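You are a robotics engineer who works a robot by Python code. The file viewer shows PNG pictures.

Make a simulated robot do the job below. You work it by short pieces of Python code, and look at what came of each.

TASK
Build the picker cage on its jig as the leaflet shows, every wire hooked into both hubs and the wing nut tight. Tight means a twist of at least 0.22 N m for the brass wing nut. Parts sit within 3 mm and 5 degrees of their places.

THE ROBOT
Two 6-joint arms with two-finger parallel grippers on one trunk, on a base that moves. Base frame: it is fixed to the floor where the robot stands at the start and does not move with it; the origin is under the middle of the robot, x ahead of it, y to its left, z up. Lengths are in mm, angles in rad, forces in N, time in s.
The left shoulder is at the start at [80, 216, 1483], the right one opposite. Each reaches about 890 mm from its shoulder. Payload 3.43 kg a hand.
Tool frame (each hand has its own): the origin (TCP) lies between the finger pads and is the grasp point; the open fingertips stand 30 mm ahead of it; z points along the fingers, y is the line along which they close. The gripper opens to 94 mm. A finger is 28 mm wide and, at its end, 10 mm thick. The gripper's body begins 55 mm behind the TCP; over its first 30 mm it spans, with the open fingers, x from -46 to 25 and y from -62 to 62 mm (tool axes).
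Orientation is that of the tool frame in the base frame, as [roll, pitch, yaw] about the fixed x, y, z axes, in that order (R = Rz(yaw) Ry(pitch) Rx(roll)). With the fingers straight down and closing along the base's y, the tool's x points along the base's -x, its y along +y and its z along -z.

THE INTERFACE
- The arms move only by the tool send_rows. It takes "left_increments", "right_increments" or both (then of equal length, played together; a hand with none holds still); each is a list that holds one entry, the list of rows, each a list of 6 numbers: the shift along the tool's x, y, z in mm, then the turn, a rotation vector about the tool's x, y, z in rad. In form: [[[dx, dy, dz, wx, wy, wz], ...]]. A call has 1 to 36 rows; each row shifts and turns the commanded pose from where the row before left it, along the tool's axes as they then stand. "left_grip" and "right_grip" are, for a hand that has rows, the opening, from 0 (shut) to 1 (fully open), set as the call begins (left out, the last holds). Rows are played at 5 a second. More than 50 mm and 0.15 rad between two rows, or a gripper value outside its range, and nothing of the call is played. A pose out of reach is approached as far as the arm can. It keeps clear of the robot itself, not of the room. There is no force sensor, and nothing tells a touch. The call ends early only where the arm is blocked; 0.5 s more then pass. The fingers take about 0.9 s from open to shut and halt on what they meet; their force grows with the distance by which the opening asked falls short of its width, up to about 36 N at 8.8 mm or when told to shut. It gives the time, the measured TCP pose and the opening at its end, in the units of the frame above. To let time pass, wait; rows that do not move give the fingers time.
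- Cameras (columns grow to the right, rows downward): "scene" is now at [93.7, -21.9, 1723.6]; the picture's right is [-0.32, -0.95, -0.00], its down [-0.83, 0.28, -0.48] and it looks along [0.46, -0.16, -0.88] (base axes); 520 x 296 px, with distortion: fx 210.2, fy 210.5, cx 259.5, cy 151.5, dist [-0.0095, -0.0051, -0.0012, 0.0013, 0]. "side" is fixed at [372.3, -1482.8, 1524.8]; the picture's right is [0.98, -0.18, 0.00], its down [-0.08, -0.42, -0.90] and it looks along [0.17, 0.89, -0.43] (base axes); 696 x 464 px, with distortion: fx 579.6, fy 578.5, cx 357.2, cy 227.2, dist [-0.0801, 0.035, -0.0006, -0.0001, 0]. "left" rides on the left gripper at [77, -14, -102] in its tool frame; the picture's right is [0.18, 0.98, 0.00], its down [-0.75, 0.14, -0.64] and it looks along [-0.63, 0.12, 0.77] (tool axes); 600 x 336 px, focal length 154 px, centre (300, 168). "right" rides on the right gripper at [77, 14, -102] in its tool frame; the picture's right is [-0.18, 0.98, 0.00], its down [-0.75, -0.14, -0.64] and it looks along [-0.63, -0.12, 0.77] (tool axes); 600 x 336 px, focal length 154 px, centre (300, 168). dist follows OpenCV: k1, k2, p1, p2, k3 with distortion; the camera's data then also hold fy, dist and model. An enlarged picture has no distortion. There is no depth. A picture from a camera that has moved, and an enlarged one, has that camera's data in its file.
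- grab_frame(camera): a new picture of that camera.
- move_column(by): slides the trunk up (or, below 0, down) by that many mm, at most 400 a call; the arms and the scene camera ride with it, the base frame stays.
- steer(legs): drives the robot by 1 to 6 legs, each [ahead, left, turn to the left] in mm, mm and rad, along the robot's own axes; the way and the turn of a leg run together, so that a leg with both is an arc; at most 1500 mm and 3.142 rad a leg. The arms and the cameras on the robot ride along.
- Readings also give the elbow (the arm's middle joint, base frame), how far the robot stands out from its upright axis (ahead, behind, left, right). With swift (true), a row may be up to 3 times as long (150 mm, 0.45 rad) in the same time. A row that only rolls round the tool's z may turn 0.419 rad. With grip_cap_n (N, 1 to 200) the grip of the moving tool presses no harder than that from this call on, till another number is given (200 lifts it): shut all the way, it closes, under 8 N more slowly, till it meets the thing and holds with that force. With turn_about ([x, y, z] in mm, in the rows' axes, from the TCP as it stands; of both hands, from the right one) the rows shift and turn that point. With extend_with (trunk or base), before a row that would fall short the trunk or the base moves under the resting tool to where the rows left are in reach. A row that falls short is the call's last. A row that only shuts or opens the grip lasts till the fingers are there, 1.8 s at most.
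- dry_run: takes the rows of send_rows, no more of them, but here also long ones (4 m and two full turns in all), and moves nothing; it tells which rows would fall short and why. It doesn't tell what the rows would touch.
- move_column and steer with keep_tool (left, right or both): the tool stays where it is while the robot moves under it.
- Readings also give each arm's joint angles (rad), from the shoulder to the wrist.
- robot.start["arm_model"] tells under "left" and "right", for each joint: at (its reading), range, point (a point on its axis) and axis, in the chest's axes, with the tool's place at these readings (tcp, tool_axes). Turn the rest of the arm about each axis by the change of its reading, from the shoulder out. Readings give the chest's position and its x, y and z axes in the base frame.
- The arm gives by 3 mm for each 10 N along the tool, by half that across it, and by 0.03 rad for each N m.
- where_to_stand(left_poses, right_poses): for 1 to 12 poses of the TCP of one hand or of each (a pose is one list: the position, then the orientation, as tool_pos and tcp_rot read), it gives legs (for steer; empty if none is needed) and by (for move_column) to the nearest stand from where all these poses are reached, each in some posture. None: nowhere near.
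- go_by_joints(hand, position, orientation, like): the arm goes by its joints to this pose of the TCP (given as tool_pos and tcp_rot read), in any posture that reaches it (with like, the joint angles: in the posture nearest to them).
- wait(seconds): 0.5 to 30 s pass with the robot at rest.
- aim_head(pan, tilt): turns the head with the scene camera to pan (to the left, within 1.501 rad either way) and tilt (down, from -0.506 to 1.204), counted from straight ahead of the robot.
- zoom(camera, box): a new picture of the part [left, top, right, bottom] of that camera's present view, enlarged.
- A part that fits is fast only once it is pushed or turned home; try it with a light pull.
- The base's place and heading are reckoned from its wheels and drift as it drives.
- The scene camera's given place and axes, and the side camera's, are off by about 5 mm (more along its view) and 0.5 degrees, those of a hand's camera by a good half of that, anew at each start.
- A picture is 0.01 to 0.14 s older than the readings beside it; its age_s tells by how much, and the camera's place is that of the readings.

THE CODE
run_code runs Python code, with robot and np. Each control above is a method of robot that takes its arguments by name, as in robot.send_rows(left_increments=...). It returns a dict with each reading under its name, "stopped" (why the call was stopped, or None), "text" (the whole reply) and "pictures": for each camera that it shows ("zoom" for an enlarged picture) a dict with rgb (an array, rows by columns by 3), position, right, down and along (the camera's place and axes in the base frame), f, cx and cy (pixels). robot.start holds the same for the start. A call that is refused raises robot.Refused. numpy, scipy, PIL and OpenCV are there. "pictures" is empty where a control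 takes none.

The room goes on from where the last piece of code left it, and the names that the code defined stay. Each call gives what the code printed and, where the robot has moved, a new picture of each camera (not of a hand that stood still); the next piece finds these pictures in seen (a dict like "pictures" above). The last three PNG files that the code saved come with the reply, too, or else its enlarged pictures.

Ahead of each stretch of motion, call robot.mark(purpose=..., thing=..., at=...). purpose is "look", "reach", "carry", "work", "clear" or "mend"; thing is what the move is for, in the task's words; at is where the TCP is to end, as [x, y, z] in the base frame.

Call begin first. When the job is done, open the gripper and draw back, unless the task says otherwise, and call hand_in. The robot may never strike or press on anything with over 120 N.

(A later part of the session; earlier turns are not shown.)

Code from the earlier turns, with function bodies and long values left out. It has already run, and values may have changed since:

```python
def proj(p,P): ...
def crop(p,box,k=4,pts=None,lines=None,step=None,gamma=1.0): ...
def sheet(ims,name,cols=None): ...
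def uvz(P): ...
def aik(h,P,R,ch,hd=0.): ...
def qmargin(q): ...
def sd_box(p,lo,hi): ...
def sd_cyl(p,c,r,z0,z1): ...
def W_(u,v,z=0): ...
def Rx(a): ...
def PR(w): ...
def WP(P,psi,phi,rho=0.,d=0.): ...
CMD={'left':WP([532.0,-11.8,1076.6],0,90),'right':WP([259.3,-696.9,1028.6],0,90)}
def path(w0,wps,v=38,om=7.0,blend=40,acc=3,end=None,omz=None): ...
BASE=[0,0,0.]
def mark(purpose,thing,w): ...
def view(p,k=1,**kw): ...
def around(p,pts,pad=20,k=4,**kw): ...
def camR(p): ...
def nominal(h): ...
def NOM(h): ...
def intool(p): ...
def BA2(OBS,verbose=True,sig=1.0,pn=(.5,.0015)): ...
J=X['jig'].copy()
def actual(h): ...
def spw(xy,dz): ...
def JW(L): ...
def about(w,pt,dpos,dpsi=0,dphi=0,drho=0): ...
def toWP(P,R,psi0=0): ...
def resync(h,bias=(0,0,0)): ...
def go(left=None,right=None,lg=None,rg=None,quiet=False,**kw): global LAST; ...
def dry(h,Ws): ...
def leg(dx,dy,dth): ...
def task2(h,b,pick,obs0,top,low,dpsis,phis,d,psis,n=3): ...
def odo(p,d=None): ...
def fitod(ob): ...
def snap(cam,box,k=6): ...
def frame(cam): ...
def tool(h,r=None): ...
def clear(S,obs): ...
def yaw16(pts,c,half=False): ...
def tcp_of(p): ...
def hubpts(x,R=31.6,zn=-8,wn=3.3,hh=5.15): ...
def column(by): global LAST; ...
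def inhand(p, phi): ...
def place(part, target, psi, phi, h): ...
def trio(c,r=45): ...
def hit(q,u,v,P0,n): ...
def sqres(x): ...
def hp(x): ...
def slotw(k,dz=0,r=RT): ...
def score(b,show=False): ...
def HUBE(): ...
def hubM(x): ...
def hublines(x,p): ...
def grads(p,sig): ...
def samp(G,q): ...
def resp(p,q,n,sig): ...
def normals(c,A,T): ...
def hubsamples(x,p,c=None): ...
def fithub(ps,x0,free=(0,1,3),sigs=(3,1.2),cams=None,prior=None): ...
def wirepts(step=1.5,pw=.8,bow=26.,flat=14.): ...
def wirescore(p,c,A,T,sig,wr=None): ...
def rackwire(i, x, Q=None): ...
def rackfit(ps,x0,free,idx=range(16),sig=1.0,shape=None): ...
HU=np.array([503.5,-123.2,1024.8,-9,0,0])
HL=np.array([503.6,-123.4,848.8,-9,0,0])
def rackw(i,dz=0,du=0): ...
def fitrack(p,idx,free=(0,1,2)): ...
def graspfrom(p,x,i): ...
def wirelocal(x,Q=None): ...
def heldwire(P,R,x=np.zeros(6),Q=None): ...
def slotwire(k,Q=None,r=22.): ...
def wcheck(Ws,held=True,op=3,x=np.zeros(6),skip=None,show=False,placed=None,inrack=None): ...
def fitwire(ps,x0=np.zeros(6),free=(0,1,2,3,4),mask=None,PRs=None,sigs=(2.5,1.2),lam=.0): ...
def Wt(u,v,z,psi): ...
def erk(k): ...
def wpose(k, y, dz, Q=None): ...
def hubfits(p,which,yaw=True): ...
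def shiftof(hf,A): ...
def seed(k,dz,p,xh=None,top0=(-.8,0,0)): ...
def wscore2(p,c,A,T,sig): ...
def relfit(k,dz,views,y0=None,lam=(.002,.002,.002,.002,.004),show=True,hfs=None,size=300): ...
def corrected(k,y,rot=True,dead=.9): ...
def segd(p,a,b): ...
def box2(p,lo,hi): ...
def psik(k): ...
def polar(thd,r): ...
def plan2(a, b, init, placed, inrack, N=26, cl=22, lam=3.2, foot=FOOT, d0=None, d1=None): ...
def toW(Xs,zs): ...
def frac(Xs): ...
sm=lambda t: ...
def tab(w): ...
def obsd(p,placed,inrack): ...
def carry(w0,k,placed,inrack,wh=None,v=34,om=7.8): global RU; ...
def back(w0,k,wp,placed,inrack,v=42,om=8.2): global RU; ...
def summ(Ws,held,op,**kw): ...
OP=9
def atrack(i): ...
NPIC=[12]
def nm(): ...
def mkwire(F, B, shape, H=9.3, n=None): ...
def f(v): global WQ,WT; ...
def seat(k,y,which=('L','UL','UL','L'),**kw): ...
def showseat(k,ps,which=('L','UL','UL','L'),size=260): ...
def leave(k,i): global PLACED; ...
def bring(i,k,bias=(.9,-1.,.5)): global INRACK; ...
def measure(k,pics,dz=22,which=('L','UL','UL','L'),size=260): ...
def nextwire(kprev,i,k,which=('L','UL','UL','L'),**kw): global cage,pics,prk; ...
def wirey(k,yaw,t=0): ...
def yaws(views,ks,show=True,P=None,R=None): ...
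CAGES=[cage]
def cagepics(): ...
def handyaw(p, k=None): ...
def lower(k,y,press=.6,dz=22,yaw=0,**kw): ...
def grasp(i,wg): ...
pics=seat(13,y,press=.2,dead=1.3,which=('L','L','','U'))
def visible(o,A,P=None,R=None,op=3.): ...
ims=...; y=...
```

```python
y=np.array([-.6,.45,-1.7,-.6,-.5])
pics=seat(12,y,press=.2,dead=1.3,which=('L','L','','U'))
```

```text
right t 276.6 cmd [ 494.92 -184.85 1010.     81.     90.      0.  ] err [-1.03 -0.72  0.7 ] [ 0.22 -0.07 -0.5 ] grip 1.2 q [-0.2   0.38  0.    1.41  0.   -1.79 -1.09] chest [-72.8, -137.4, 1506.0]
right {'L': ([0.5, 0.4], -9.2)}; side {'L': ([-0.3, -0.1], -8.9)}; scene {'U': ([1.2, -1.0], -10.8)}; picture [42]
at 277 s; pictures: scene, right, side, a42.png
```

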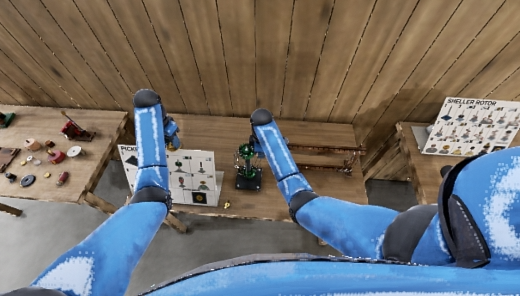

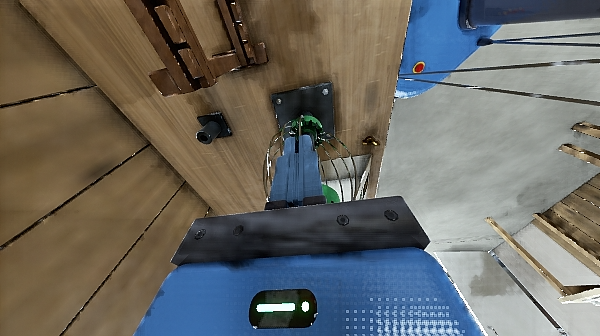

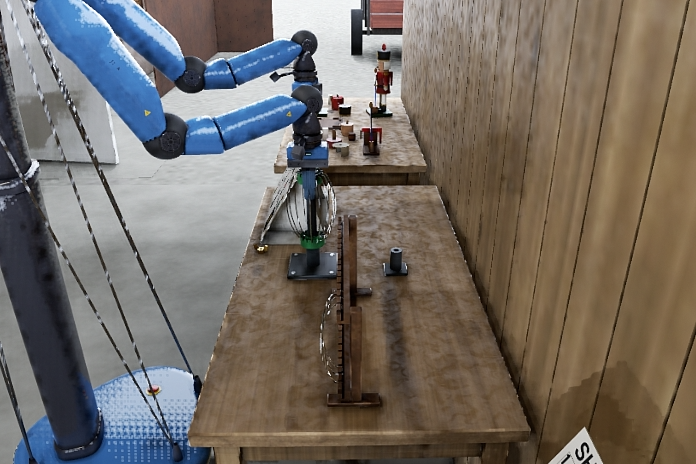

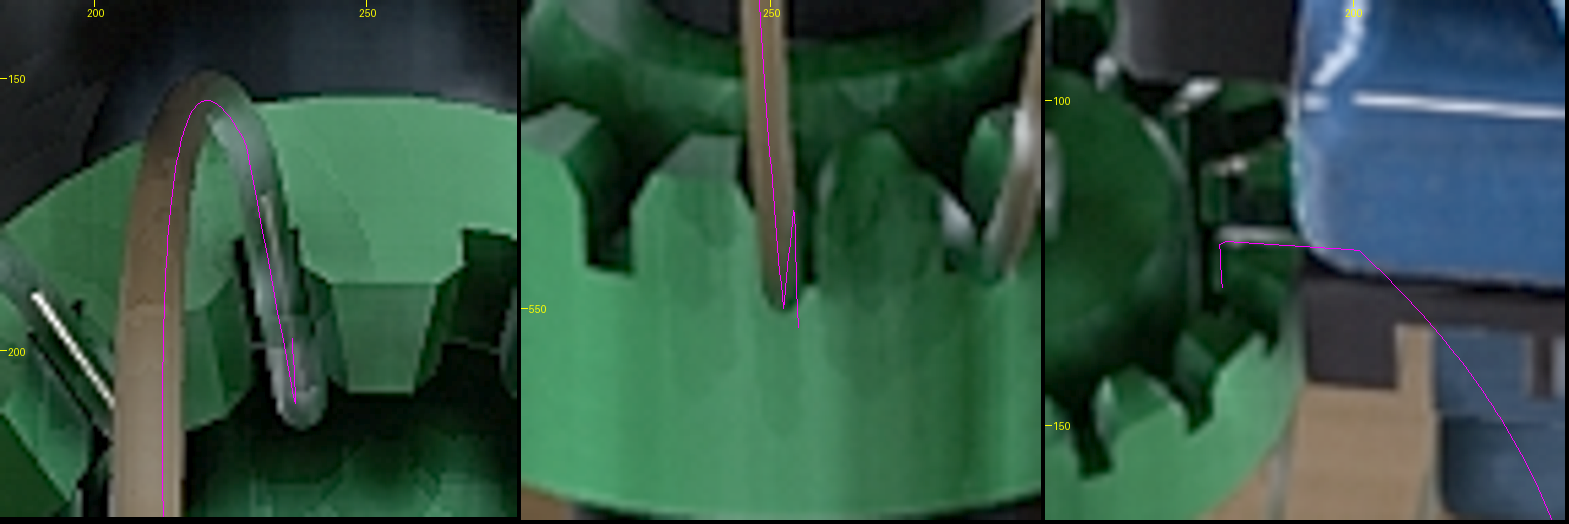

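```python
y=nextwire(12,13,11,bias=(.6,-1.4,.8),which=('L','L','U','L'));CAGES.append(cage);print('yaw',handyaw(pics[0]))
```

```text
16 rows [3.5, 21.5, 49.0, 57.9, 55.7, 53.5, 51.2, 48.9, 46.5, 44.0, 41.3, 38.0, 33.2, 24.2, 13.5, 5.3]
right 16 rows; clearance 45 to sp1 at row 0; joint margin 0.12 at row 5; max dq 0.08 end q [ 0.62  0.43  0.    1.25 -0.   -1.68 -0.34]
right t 281.2 cmd [ 472.8  -579.09  983.2    -9.1    90.      0.  ] err [-2.14 -0.27 -2.  ] [ 0.08  0.28 -0.31] grip 8.7 q [ 0.62  0.42  0.    1.26 -0.   -1.69 -0.34] chest [-72.3, -137.6, 1506.0]
rack fit [ 1.26 -0.42  0.  ] 0.32 own [ 1.61 -0.5   0.  ] 0.27 grasp vs model (u,v,z) [3.18 0.81 2.27]
grip 1.4 t 283.2
19 rows [-11.4, -3.4, 0.4, 2.9, 16.0, 23.7, 34.0, 44.4, 54.3, 63.0, 71.8, 80.6, 89.3, 86.2, 54.8, 28.0, 14.5, 5.3, 5.3]
right 19 rows; clearance 47 to rack at row 0; joint margin 0.08 at row 14; max dq 0.09 end q [-0.23  0.34  0.    1.53 -0.   -1.87 -0.67]
right t 288.0 cmd [ 472.48 -176.33 1031.7    58.5    90.      0.  ] err [-0.76 -1.94 -1.6 ] [-0.09  0.3  -0.18] grip 1.4 q [-0.23  0.34  0.    1.54 -0.   -1.88 -0.67] chest [-72.7, -137.3, 1506.0]
in hand [-0.5   0.    0.   -1.36  0.02  0.  ] 0.39 bottom [0.53 0.1  0.57] top by cam pose [3.02 2.07 0.54] top by cmd [2.55 1.25 1.46] hub [ 1.7 -0.1  0. ] -9.2
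right {'L': ([1.7, -0.1], -9.2, 0.3)} 16
side {'L': ([-0.0, 0.2], -9.0, 0.33)} 36
left {'U': ([2.8, -0.1], -8.8, 0.28)} 31
scene {'L': ([1.6, -0.6], -10.0, 0.3)} 36
top r,t [0.64 0.17] bottom r,t [1.4  0.19] z -0.28 [0.29 0.31 0.24 0.21]
picture [43]
yaw 0.14756675496567973
at 288 s; pictures: scene, right, side, a43.png
```

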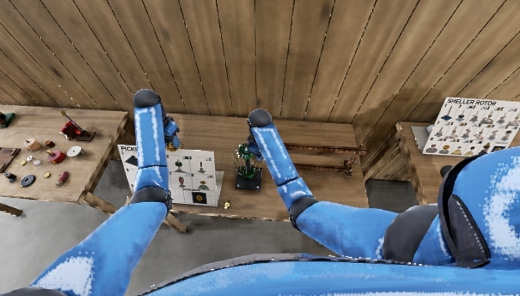

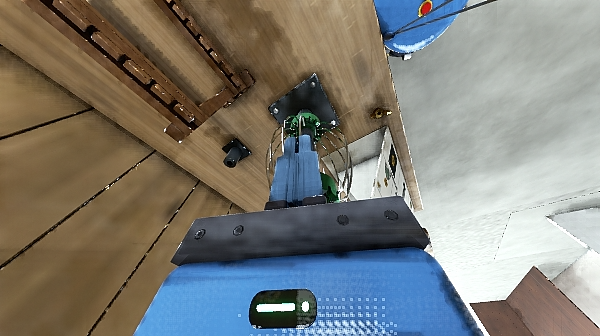

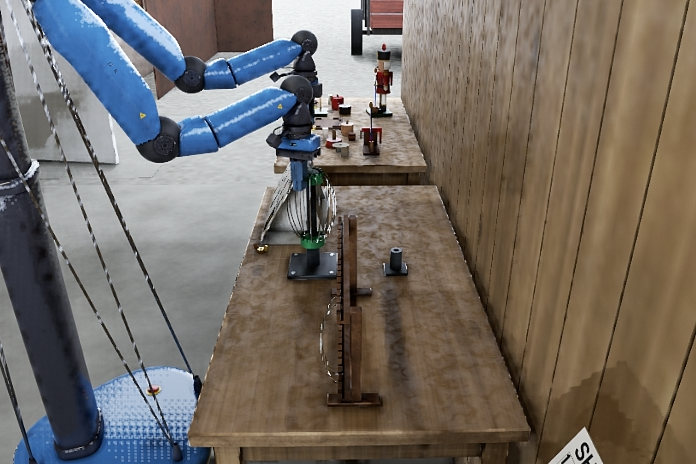

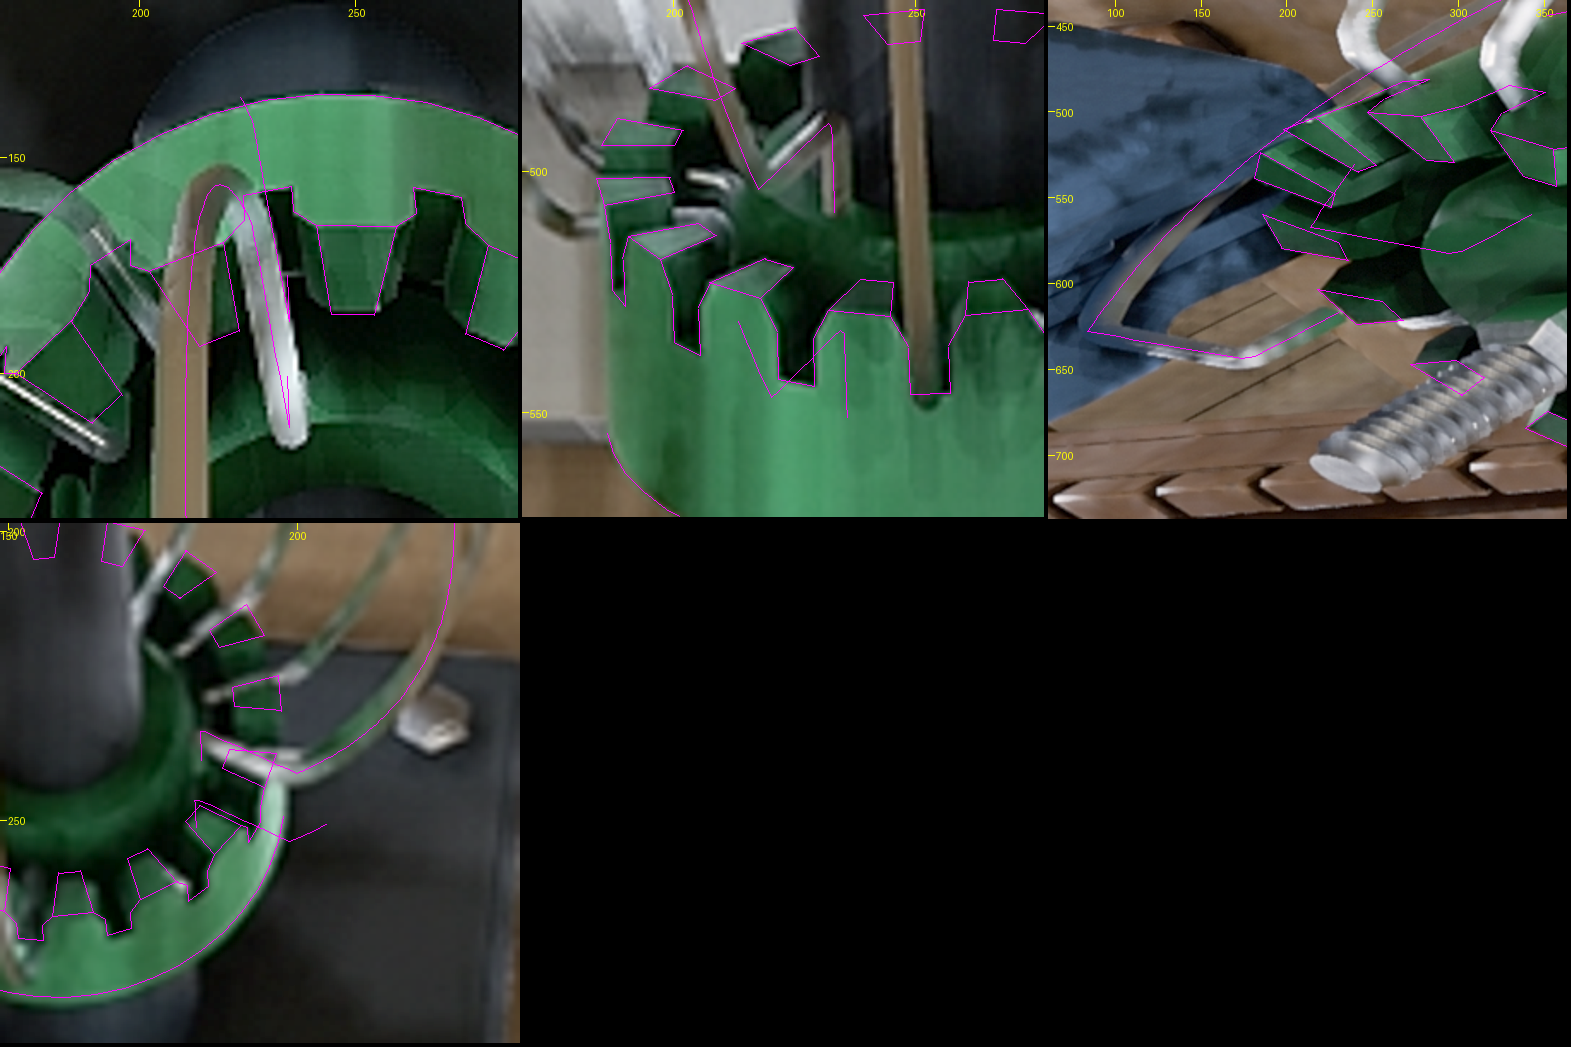

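```python
y=np.array([.5,.17,1.1,.15,-.3])
pics=seat(11,y,press=.1,dead=1.3,which=('L','L','U',''))
```

```text
right t 289.8 cmd [ 472.76 -175.56 1009.9    58.5    90.      0.  ] err [-1.14 -2.1  -0.7 ] [-0.09  0.3  -0.18] grip 1.4 q [-0.23  0.33  0.    1.48 -0.   -1.82 -0.67] chest [-72.8, -137.4, 1506.0]
right {'L': ([0.9, -0.7], -9.2)}; side {'L': ([-0.2, -0.2], -8.9)}; left {'U': ([2.1, -1.6], -8.8)}; picture [44]
at 290 s; pictures: scene, right, side, a44.png
```

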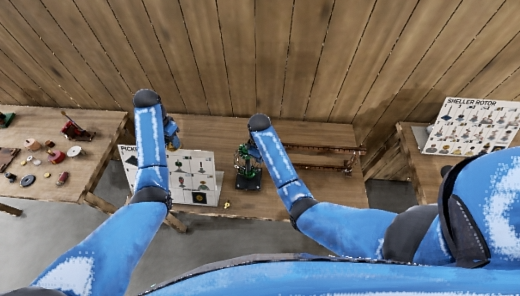

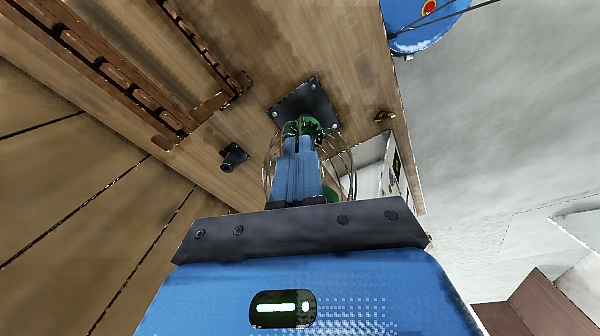

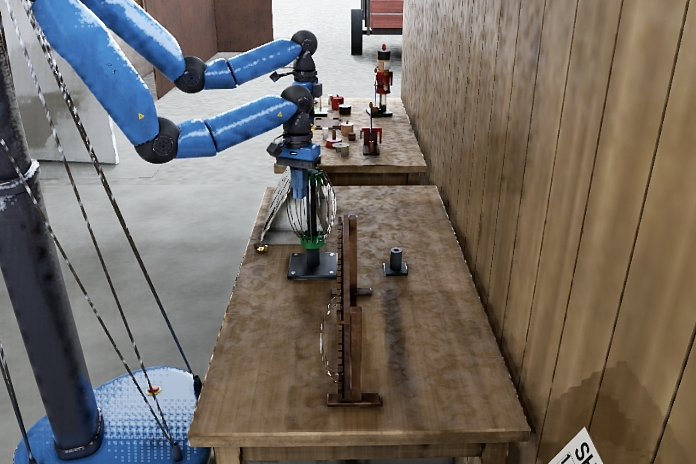

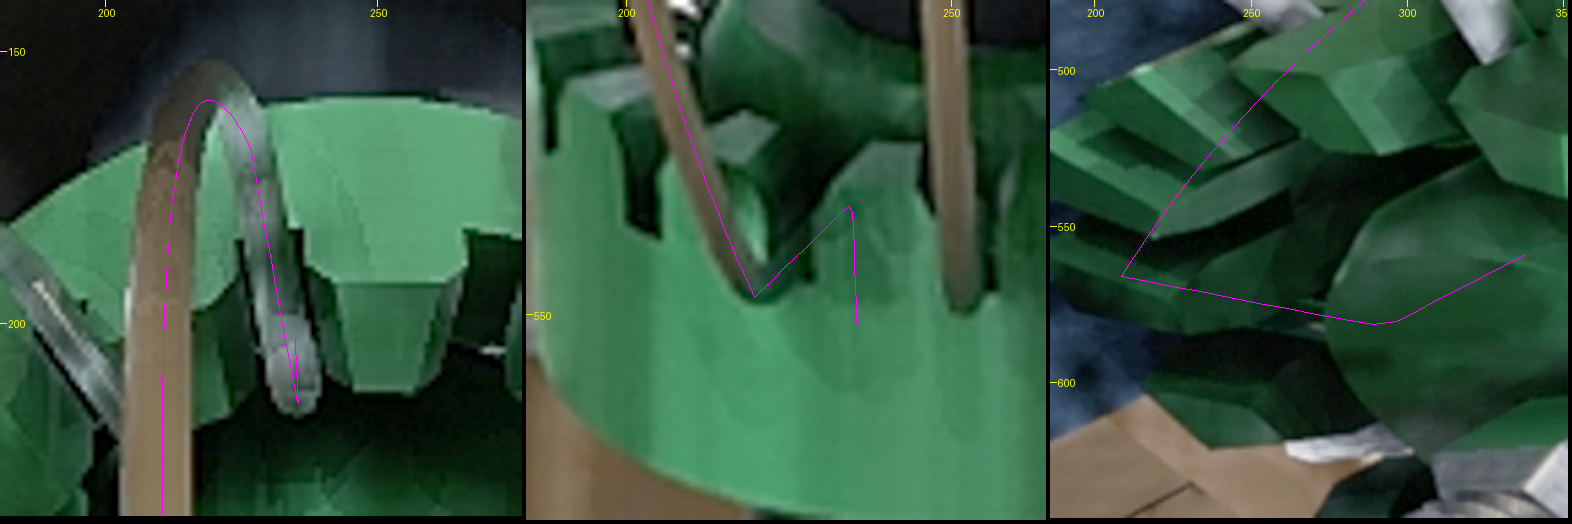

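```python
y=nextwire(11,14,10,bias=(.8,-1.,.8),which=('L','UL','U',''));CAGES.append(cage);print('yaw',handyaw(pics[0]))
```

```text
14 rows [2.8, 21.3, 48.6, 84.2, 82.5, 76.0, 69.0, 61.6, 54.0, 45.8, 36.6, 24.8, 13.8, 5.3]
right 14 rows; clearance 45 to sp1 at row 0; joint margin 0.09 at row 4; max dq 0.10 end q [ 0.66  0.45  0.    1.21 -0.   -1.66 -0.38]
right t 293.9 cmd [ 469.17 -601.83  983.2    -9.1    90.      0.  ] err [-2.32 -0.92 -0.4 ] [-0.18  0.15 -0.2 ] grip 8.8 q [ 0.66  0.45  0.    1.23 -0.   -1.67 -0.38] chest [-72.2, -137.4, 1506.0]
rack fit [ 1.15 -0.13  0.  ] 0.32 own [ 1.37 -0.13  0.  ] 0.29 grasp vs model (u,v,z) [3.35 0.18 0.5 ]
grip 1.5 t 296.1
21 rows [-11.4, -3.4, 0.3, 2.6, 15.9, 25.1, 36.7, 47.8, 58.9, 69.8, 80.7, 90.6, 99.8, 108.8, 105.4, 74.6, 46.8, 25.0, 13.9, 5.3, 4.9]
right 21 rows; clearance 47 to rack at row 0; joint margin 0.05 at row 15; max dq 0.10 end q [-0.28  0.32  0.    1.57 -0.   -1.89 -0.23]
right t 300.8 cmd [ 455.35 -159.9  1031.7    36.     90.      0.  ] err [-0.04 -1.08 -0.3 ] [ 0.06 -0.03 -0.54] grip 1.5 q [-0.28  0.31  0.    1.58  0.   -1.89 -0.22] chest [-72.7, -137.2, 1506.0]
in hand [-0.5   0.    0.   -1.61  0.82  0.  ] 0.35 bottom [-1.57 -0.92  0.01] top by cam pose [ 4.62  3.47 -0.08] top by cmd [1.74 1.69 1.57] hub [ 0.2 -2.3  0. ] -9.3
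right {'L': ([0.2, -2.3], -9.3, 0.29)} 16
side {'U': ([-0.2, 0.9], -8.9, 0.33), 'L': ([-0.1, 0.1], -9.0, 0.32)} 47
left {'U': ([2.4, -0.4], -8.8, 0.29)} 30
top r,t [0.08 0.91] bottom r,t [-1.17 -1.32] z -0.14 [0.33 0.43 0.2 ]
picture [45]
yaw 1.1677926179978877
at 301 s; pictures: scene, right, side, a45.png
```

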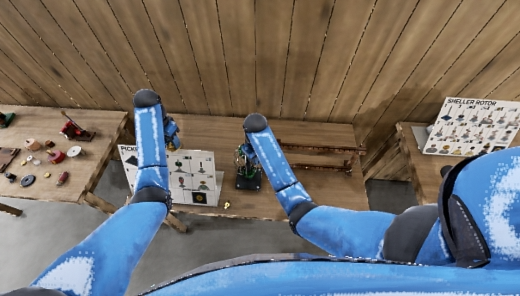

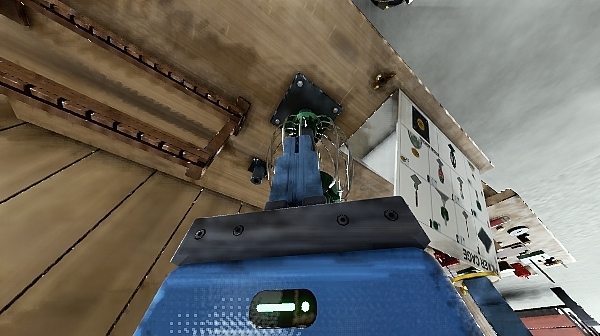

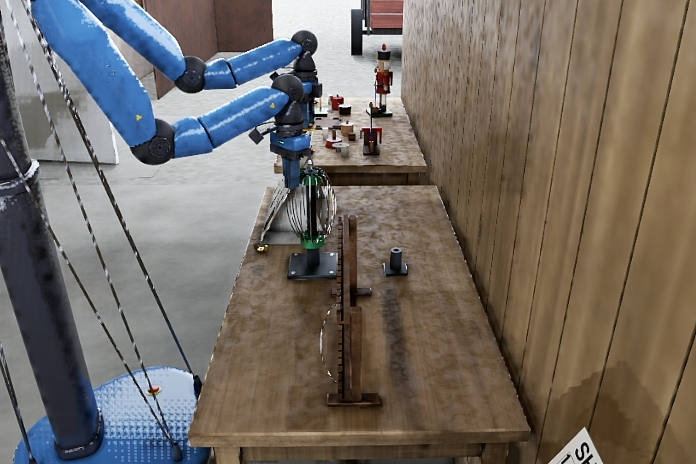

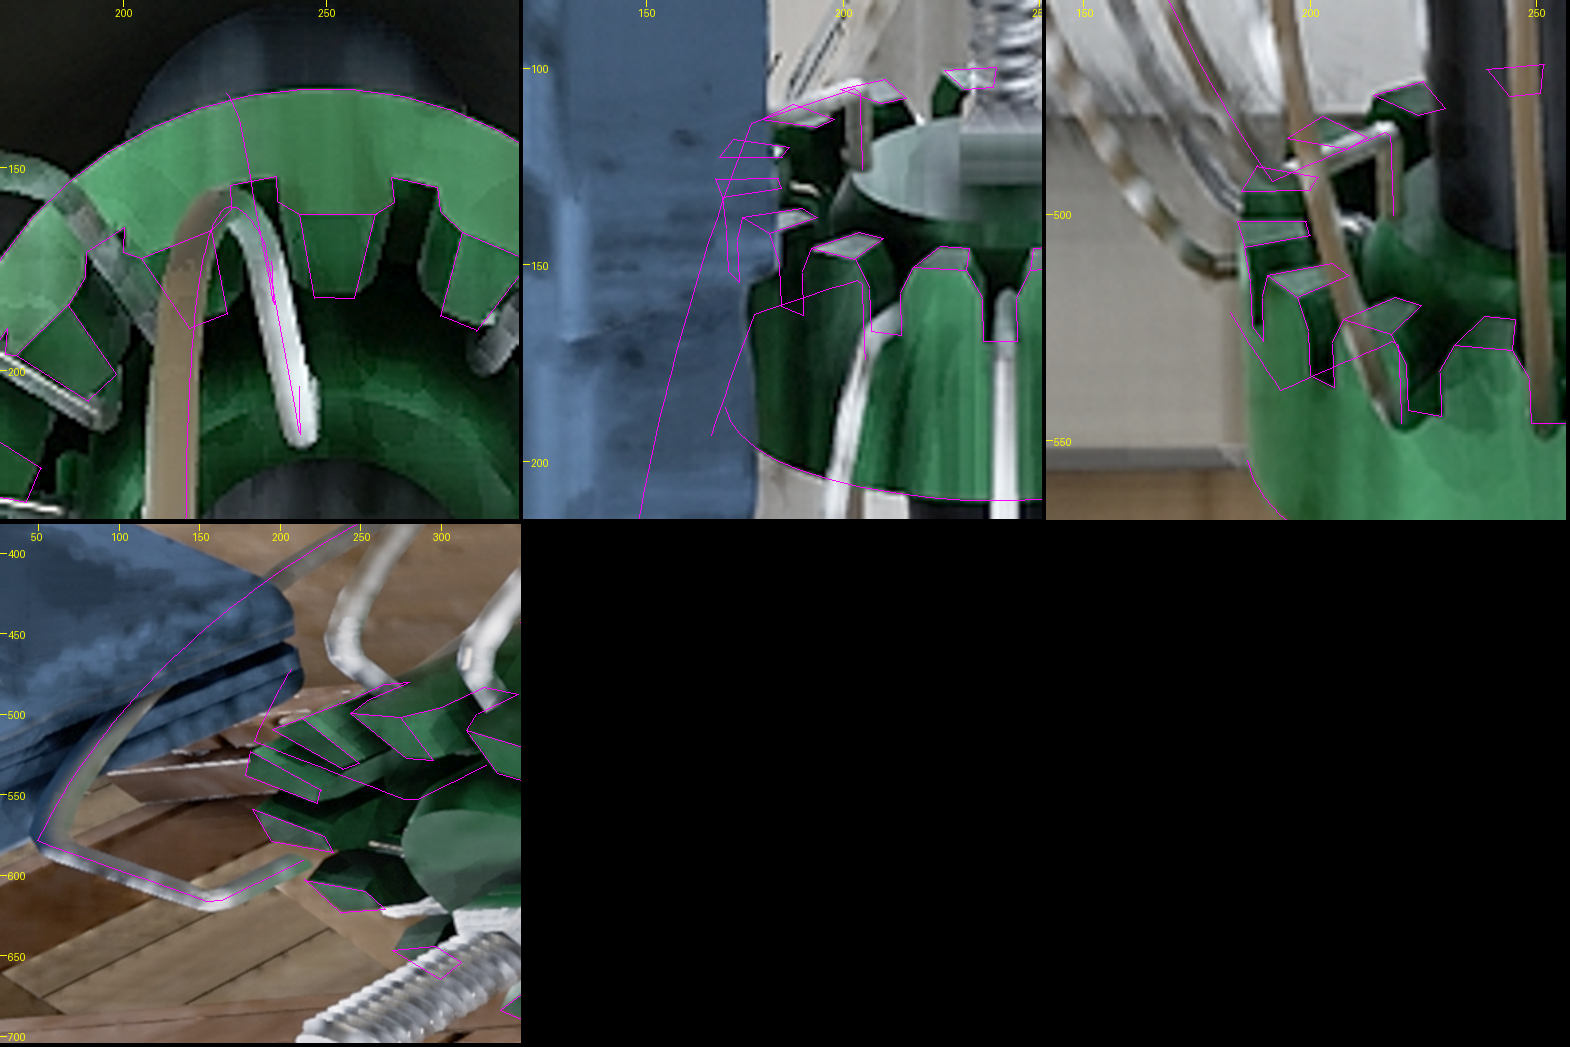

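```python
pics=seat(10,y,press=0,dead=1.3,yaw=.8,which=('L','L','U',''))
```

```text
right t 302.6 cmd [ 454.15 -159.2  1009.84   35.2    90.     -0.73] err [-0.35 -1.58  1.26] [-0.04 -0.03 -0.14] grip 1.5 q [-0.29  0.3   0.    1.54 -0.01 -1.83 -0.21] chest [-72.9, -137.4, 1506.0]
right {'L': ([2.6, -1.2], -9.3)}; side {'L': ([-0.3, -0.0], -8.8)}; left {'U': ([-0.6, -1.1], -8.8)}; picture [46]
at 303 s; pictures: scene, right, side, a46.png
```

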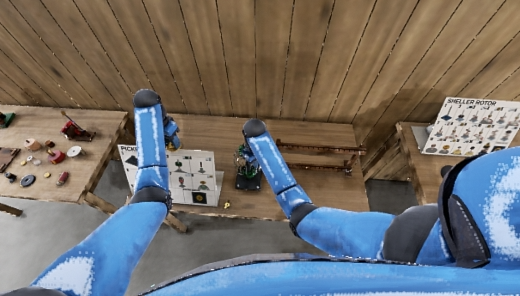

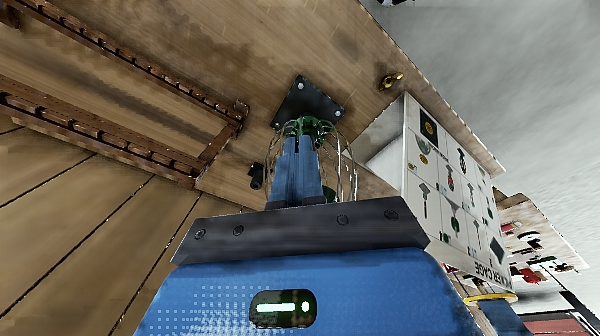

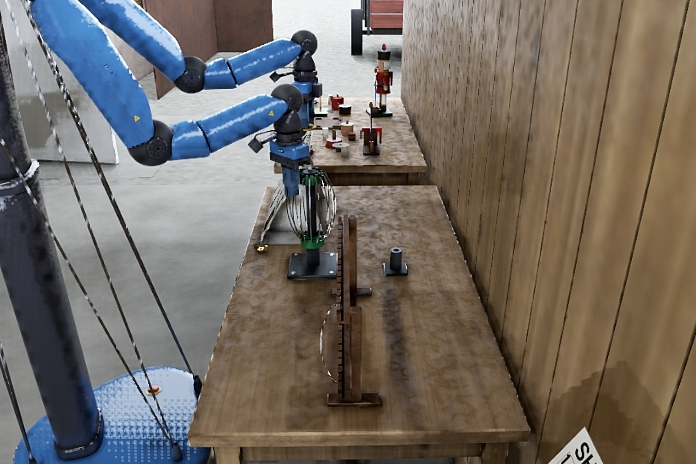

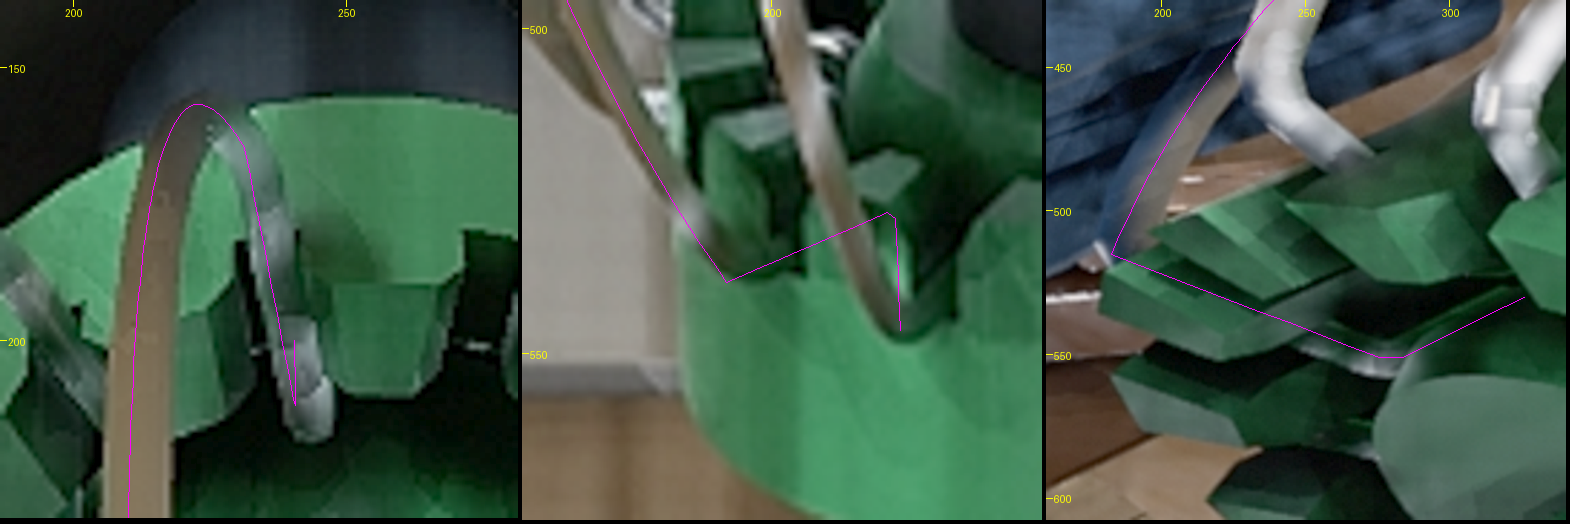

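```python
y=nextwire(10,15,9,bias=(.3,-1.,.8),which=('L','UL','UL',''));CAGES.append(cage);print('yaw',handyaw(pics[0]))
```

```text
15 rows [3.5, 21.5, 44.3, 74.0, 104.4, 95.8, 86.6, 77.2, 67.4, 57.5, 47.2, 36.5, 24.6, 13.9, 5.3]
right 15 rows; clearance 45 to sp1 at row 0; joint margin 0.08 at row 4; max dq 0.11 end q [ 0.7   0.48  0.    1.16 -0.   -1.64 -0.42]
right t 307.1 cmd [ 465.53 -624.57  983.2    -9.1    90.      0.  ] err [-2.99 -0.95  0.7 ] [-0.13  0.14 -0.08] grip 8.8 q [ 0.7   0.47  0.    1.18 -0.   -1.66 -0.43] chest [-72.3, -137.3, 1506.0]
rack fit [-0.19 -1.12  0.  ] 0.26 own [-0.19 -1.12  0.  ] 0.26 grasp vs model (u,v,z) [ 1.25  1.14 -0.8 ]
grip 1.2 t 308.9
23 rows [-11.4, -3.4, 2.0, 4.2, 16.4, 26.4, 38.2, 49.2, 59.8, 70.2, 80.5, 90.6, 100.6, 109.6, 118.2, 112.0, 83.9, 60.5, 37.8, 26.6, 14.2, 5.3, 5.1]
right 23 rows; clearance 47 to rack at row 0; joint margin 0.05 at row 17; max dq 0.11 end q [-0.33  0.32  0.    1.57  0.   -1.89  0.22]
right t 313.9 cmd [ 444.96 -138.47 1031.7    13.5    90.      0.  ] err [-1.56 -1.07 -0.1 ] [-0.27 -0.   -0.38] grip 1.2 q [-0.33  0.31  0.    1.58 -0.01 -1.9   0.22] chest [-72.9, -137.1, 1506.0]
in hand [-0.5   0.    0.   -2.28  0.6   0.  ] 0.4 bottom [-3.2  -0.26 -0.01] top by cam pose [ 3.3   2.19 -0.16] top by cmd [2.08 1.34 1.89] hub [ 1.1 -1.4  0. ] -9.1
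right {'L': ([1.1, -1.4], -9.1, 0.27)} 16
side {'U': ([-0.4, 1.1], -8.6, 0.37), 'L': ([-0.2, 0.1], -8.9, 0.32)} 56
left {'U': ([1.7, -2.9], -8.7, 0.26), 'L': ([1.0, -2.1], -8.8, 0.23)} 65
top r,t [-0.96  1.23] bottom r,t [-1.94 -0.48] z -0.33 [0.33 0.51 0.57]
picture [47]
yaw 0.2728463750715027
at 314 s; pictures: scene, right, side, a47.png
```

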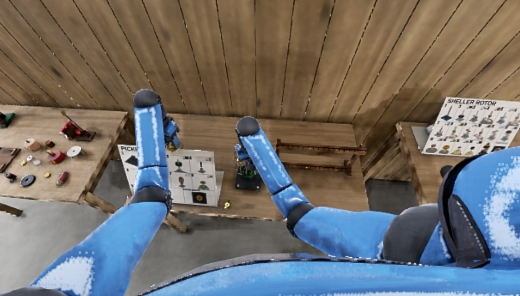

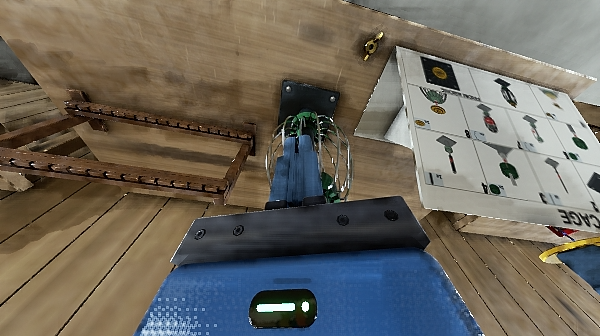

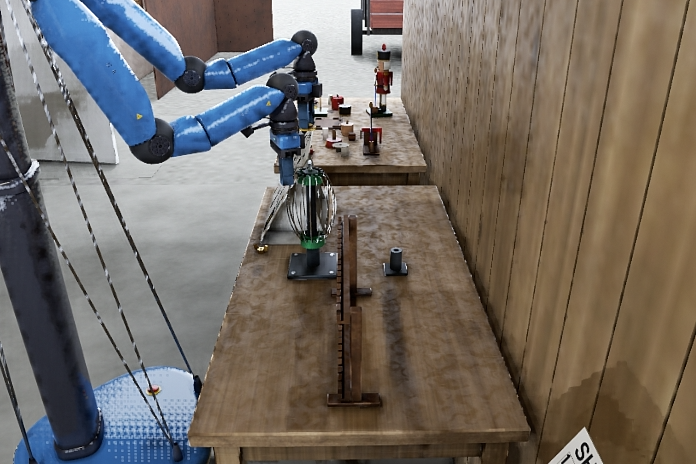

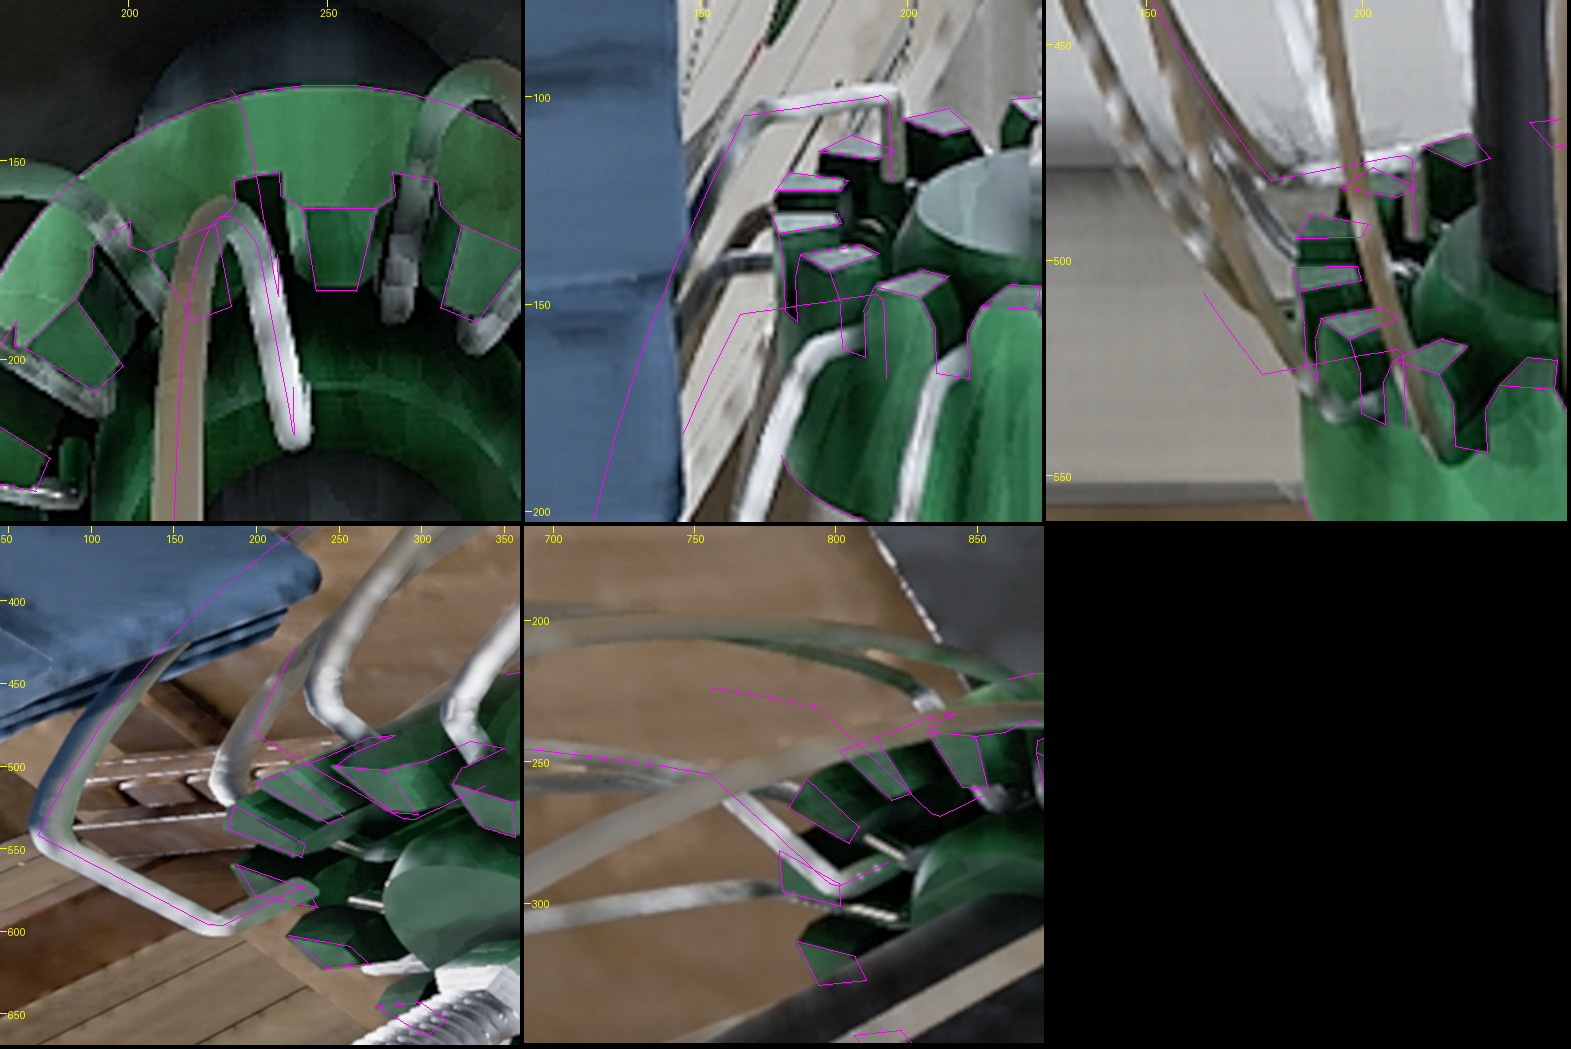

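```python
y=np.array([-1.2,1.15,-2.0,-.45,-.35])
pics=seat(9,y,press=.1,dead=1.3,which=('L','UL','',''))
```

```text
right t 316.1 cmd [ 443.15 -137.79 1009.95   13.5    90.     -0.52] err [-1.45 -1.63  0.85] [ 0.25  0.06 -0.38] grip 1.2 q [-0.34  0.29  0.    1.54 -0.01 -1.83  0.23] chest [-73.1, -137.4, 1506.0]
right {'L': ([0.2, -1.5], -9.1)}; side {'U': ([-0.6, 1.0], -8.5), 'L': ([-0.2, 0.1], -8.9)}; picture [48]
at 316 s; pictures: scene, right, side, a48.png
```

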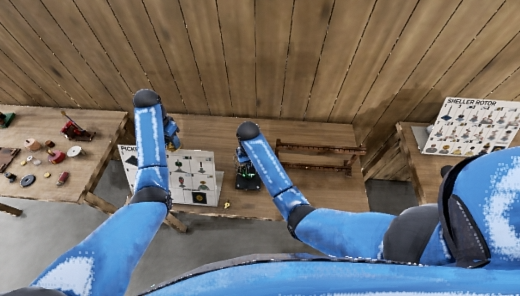

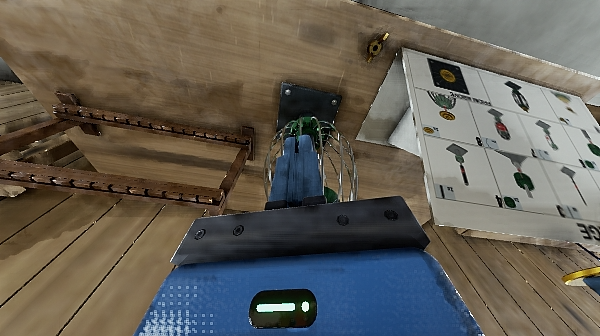

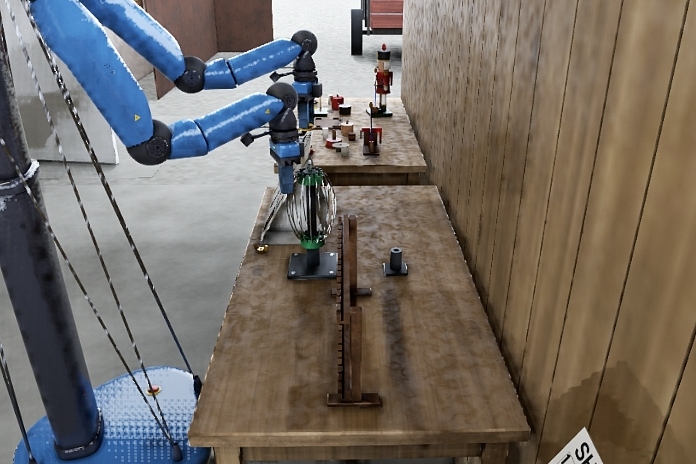

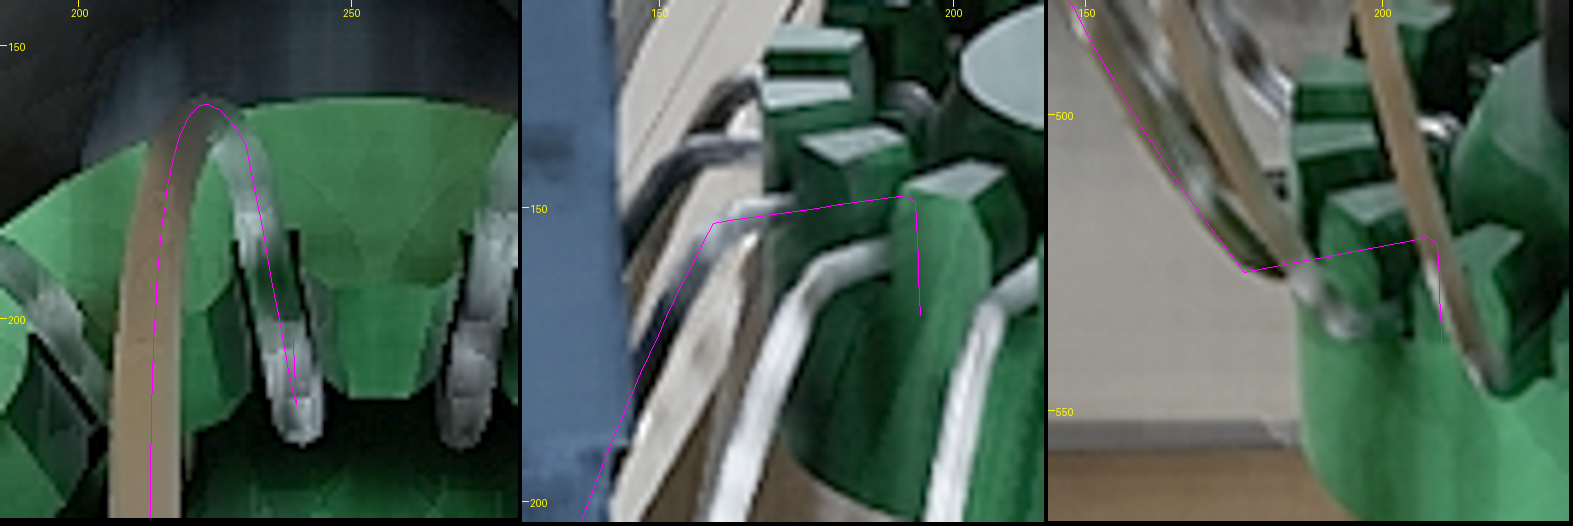

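```python
PLACED=list(range(16));INRACK=[]
def camat(h,w):
    P,R=PR(w);Pn,Rn=NOM(h);Rc=R@Rn;return dict(position=P+R@Pn,right=Rc[:,0],down=Rc[:,1],along=Rc[:,2],f=154,cx=300,cy=168,cam=h)
TIP=np.array([503.3,-122.5,1052.6])
for u,v,z,psi,phi in [(-110,-230,1020,15,85),(-130,-210,1020,15,82),(-130,-210,1030,25,80),(-150,-190,1030,13.5,78),(-150,-190,1050,20,72),(-170,-170,1050,13.5,70)]:
    w=WP(W_(u,v,z),psi,phi);c=camat('right',w);q=proj(c,np.array([TIP,TIP+[0,0,25],TIP-[0,0,28],TIP-[0,0,204]]))
    s=aik('right',*PR(w),[BASE[0],BASE[1],1506],BASE[2]);print((u,v,z,psi,phi),q.round().tolist(),round(np.linalg.norm(c['position']-TIP)),uvz(c['position']).round(),None if s is None else s[0].round(2))
for z in (1060,1085,1092,1096,1100):
    s=aik('left',*PR(WP([J[0],J[1],z],-25,90)),[BASE[0],BASE[1],1506],BASE[2]);print(z,None if s is None else (s[0].round(2),qmargin(s[0]).round(3)))
print(robot.start['arm_model']['left'])
```

```text
(-110, -230, 1020, 15, 85) [[439.0, 258.0], [452.0, 279.0], [427.0, 238.0], [383.0, 162.0]] 324 [-194. -252. 1115.] [ 0.11 -0.09  0.    2.04  0.02 -1.86 -0.25]
(-130, -210, 1020, 15, 82) [[413.0, 254.0], [422.0, 273.0], [404.0, 235.0], [370.0, 161.0]] 325 [-218. -234. 1110.] [ 0.04 -0.17  0.    2.11  0.03 -1.8  -0.18]
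(-130, -210, 1030, 25, 80) [[380.0, 247.0], [386.0, 264.0], [375.0, 231.0], [352.0, 162.0]] 337 [-216. -250. 1117.] [ 0.07 -0.18  0.    2.14  0.07 -1.81 -0.37]
(-150, -190, 1030, 13.5, 78) [[391.0, 240.0], [397.0, 256.0], [384.0, 223.0], [358.0, 154.0]] 331 [-245. -214. 1114.] [-0.04 -0.24  0.    2.2   0.02 -1.75 -0.07]
(-150, -190, 1050, 20, 72) [[367.0, 219.0], [371.0, 232.0], [363.0, 205.0], [345.0, 141.0]] 345 [-249. -228. 1123.] [-0.01 -0.29  0.    2.28  0.07 -1.69 -0.2 ]
(-170, -170, 1050, 13.5, 70) [[365.0, 215.0], [369.0, 228.0], [362.0, 201.0], [344.0, 137.0]] 345 [-275. -198. 1120.] [-0.15 -0.35  0.    2.32 -0.01 -1.62  0.03]
1060 (array([-0.5 ,  0.64,  0.  ,  1.13,  0.  , -1.77, -0.05]), np.float64(0.238))
1085 (array([-0.5 ,  0.65,  0.  ,  1.19,  0.  , -1.84, -0.05]), np.float64(0.167))
1092 (array([-0.5 ,  0.66,  0.  ,  1.2 ,  0.  , -1.86, -0.05]), np.float64(0.148))
1096 (array([-0.5 ,  0.66,  0.  ,  1.21,  0.  , -1.87, -0.05]), np.float64(0.137))
1100 (array([-0.5 ,  0.66,  0.  ,  1.22,  0.  , -1.88, -0.05]), np.float64(0.126))
{'at': [-0.4667, 0.48834, 0.0, 1.52385, 0.0, -2.0101, 0.4667], 'range': [[-1.8675, 1.8675], [-1.15192, 2.16421], [0.0, 0.0], [0.03491, 2.56563], [-2.86234, 2.86234], [-2.00713, 2.00713], [-3.00197, 3.00197]], 'point': [[79.7, 215.9, 102.1], [79.7, 215.9, 0.2], [125.3, 192.9, -95.8], [260.8, 124.6, -302.5], [357.0, 76.1, -292.5], [531.3, -11.7, -200.2], [531.5, -11.8, -270.2]], 'axis': [[-0.0002, 0.0002, 1.0], [-0.45, -0.893, 0.0001], [0.0, 0.0, 0.0], [-0.45, -0.893, 0.0001], [-0.8074, 0.4068, -0.4273], [-0.45, -0.893, 0.0], [-0.002, 0.0011, 1.0]], 'slides': [False, False, False, False, False, False, False], 'tcp': [531.7, -11.9, -405.2], 'tool_axes': [[-1.0, 0.0, -0.002], [0.0, 1.0, -0.0011], [0.002, -0.0011, -1.0]]}
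at 316 s; pictures: none, as the robot has not moved
```

```python
for u,v,z,psi,phi in [(-80,-240,1060,-9,84),(-80,-240,1060,0,84),(-85,-230,1075,-9,80),(-80,-240,1040,-9,86),(-90,-230,1090,-9,75),(-80,-240,1040,-20,86)]:
    w=WP(W_(u,v,z),psi,phi);c=camat('right',w);q=proj(c,np.array([TIP,TIP+[0,0,25],TIP-[0,0,28],TIP-[0,0,204]]))
    s=aik('right',*PR(w),[BASE[0],BASE[1],1506],BASE[2]);print((u,v,z,psi,phi),q.round().tolist(),round(np.linalg.norm(c['position']-TIP)),uvz(c['position']).round(),None if s is None else s[0].round(2))
```

```text
(-80, -240, 1060, -9, 84) [[539.0, 177.0], [568.0, 198.0], [513.0, 159.0], [425.0, 99.0]] 299 [-167. -226. 1153.] [ 0.13  0.01  0.    2.07 -0.02 -1.97  0.13]
(-80, -240, 1060, 0, 84) [[497.0, 198.0], [518.0, 217.0], [478.0, 181.0], [411.0, 117.0]] 310 [-168. -239. 1153.] [ 0.14  0.01  0.    2.07  0.   -1.97 -0.02]
(-85, -230, 1075, -9, 80) [[507.0, 167.0], [528.0, 185.0], [487.0, 150.0], [416.0, 90.0]] 301 [-179. -216. 1162.] [ 0.09 -0.02  0.    2.14 -0.03 -1.95  0.17]
(-80, -240, 1040, -9, 86) [[566.0, 195.0], [604.0, 220.0], [533.0, 174.0], [431.0, 107.0]] 292 [-164. -226. 1136.] [ 0.14  0.01  0.    2.   -0.01 -1.94  0.13]
(-90, -230, 1090, -9, 75) [[490.0, 154.0], [506.0, 170.0], [474.0, 138.0], [414.0, 78.0]] 311 [-191. -216. 1169.] [ 0.08 -0.07  0.    2.23 -0.05 -1.9   0.17]
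(-80, -240, 1040, -20, 86) [[649.0, 155.0], [716.0, 181.0], [595.0, 135.0], [449.0, 79.0]] 277 [-160. -210. 1136.] [ 0.13  0.01  0.    2.   -0.02 -1.94  0.33]
at 316 s; pictures: none, as the robot has not moved
```

```python
wp=WP(W_(-80,-240,1045),-3,85);w0=CMD['right'];e=erk(9)[0]
Ws=path(w0,[w0+np.r_[e*22,0,0,0]+[0,0,14,0,0,0],WP(W_(-105,-75,1032),9,88),wp],v=42,om=8,blend=[10,40],acc=4,end=4);summ(Ws,False,OP)
mark('clear','wire',wp);r=go(right=[w0],rg=OP,quiet=True);assert r['right_grip_width']>7
go(right=Ws)
dC=snap('side',[270,150,350,277]);lC=snap('left',[25,60,205,200]);sC=snap('scene',[222,130,275,200]);rC=snap('right',[385,80,575,250])
sheet([crop(dC,[80,40,420,620],1.7,gamma=.8),crop(sC,[40,50,280,320],3.6,gamma=.8),view(rC,1,gamma=.75)],nm());print(NPIC)
```

```text
9 rows, clearances [4.3, 21.6, 45.3, 70.9, 98.4, 128.2, 143.6, 141.5, 140.5]
right 9 rows; clearance 45 to sp1 at row 0; joint margin 0.07 at row 5; max dq 0.12 end q [ 0.14  0.    0.    2.02 -0.   -1.94  0.03]
right t 319.0 cmd [ 386.93 -347.87 1045.     -3.     85.      0.  ] err [-2.8  -1.29 -0.1 ] [-0.37  0.21 -0.37] grip 8.8 q [ 0.14 -0.01  0.    2.04 -0.01 -1.95  0.03] chest [-72.7, -137.5, 1506.0]
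[49]
at 319 s; pictures: scene, right, side
```

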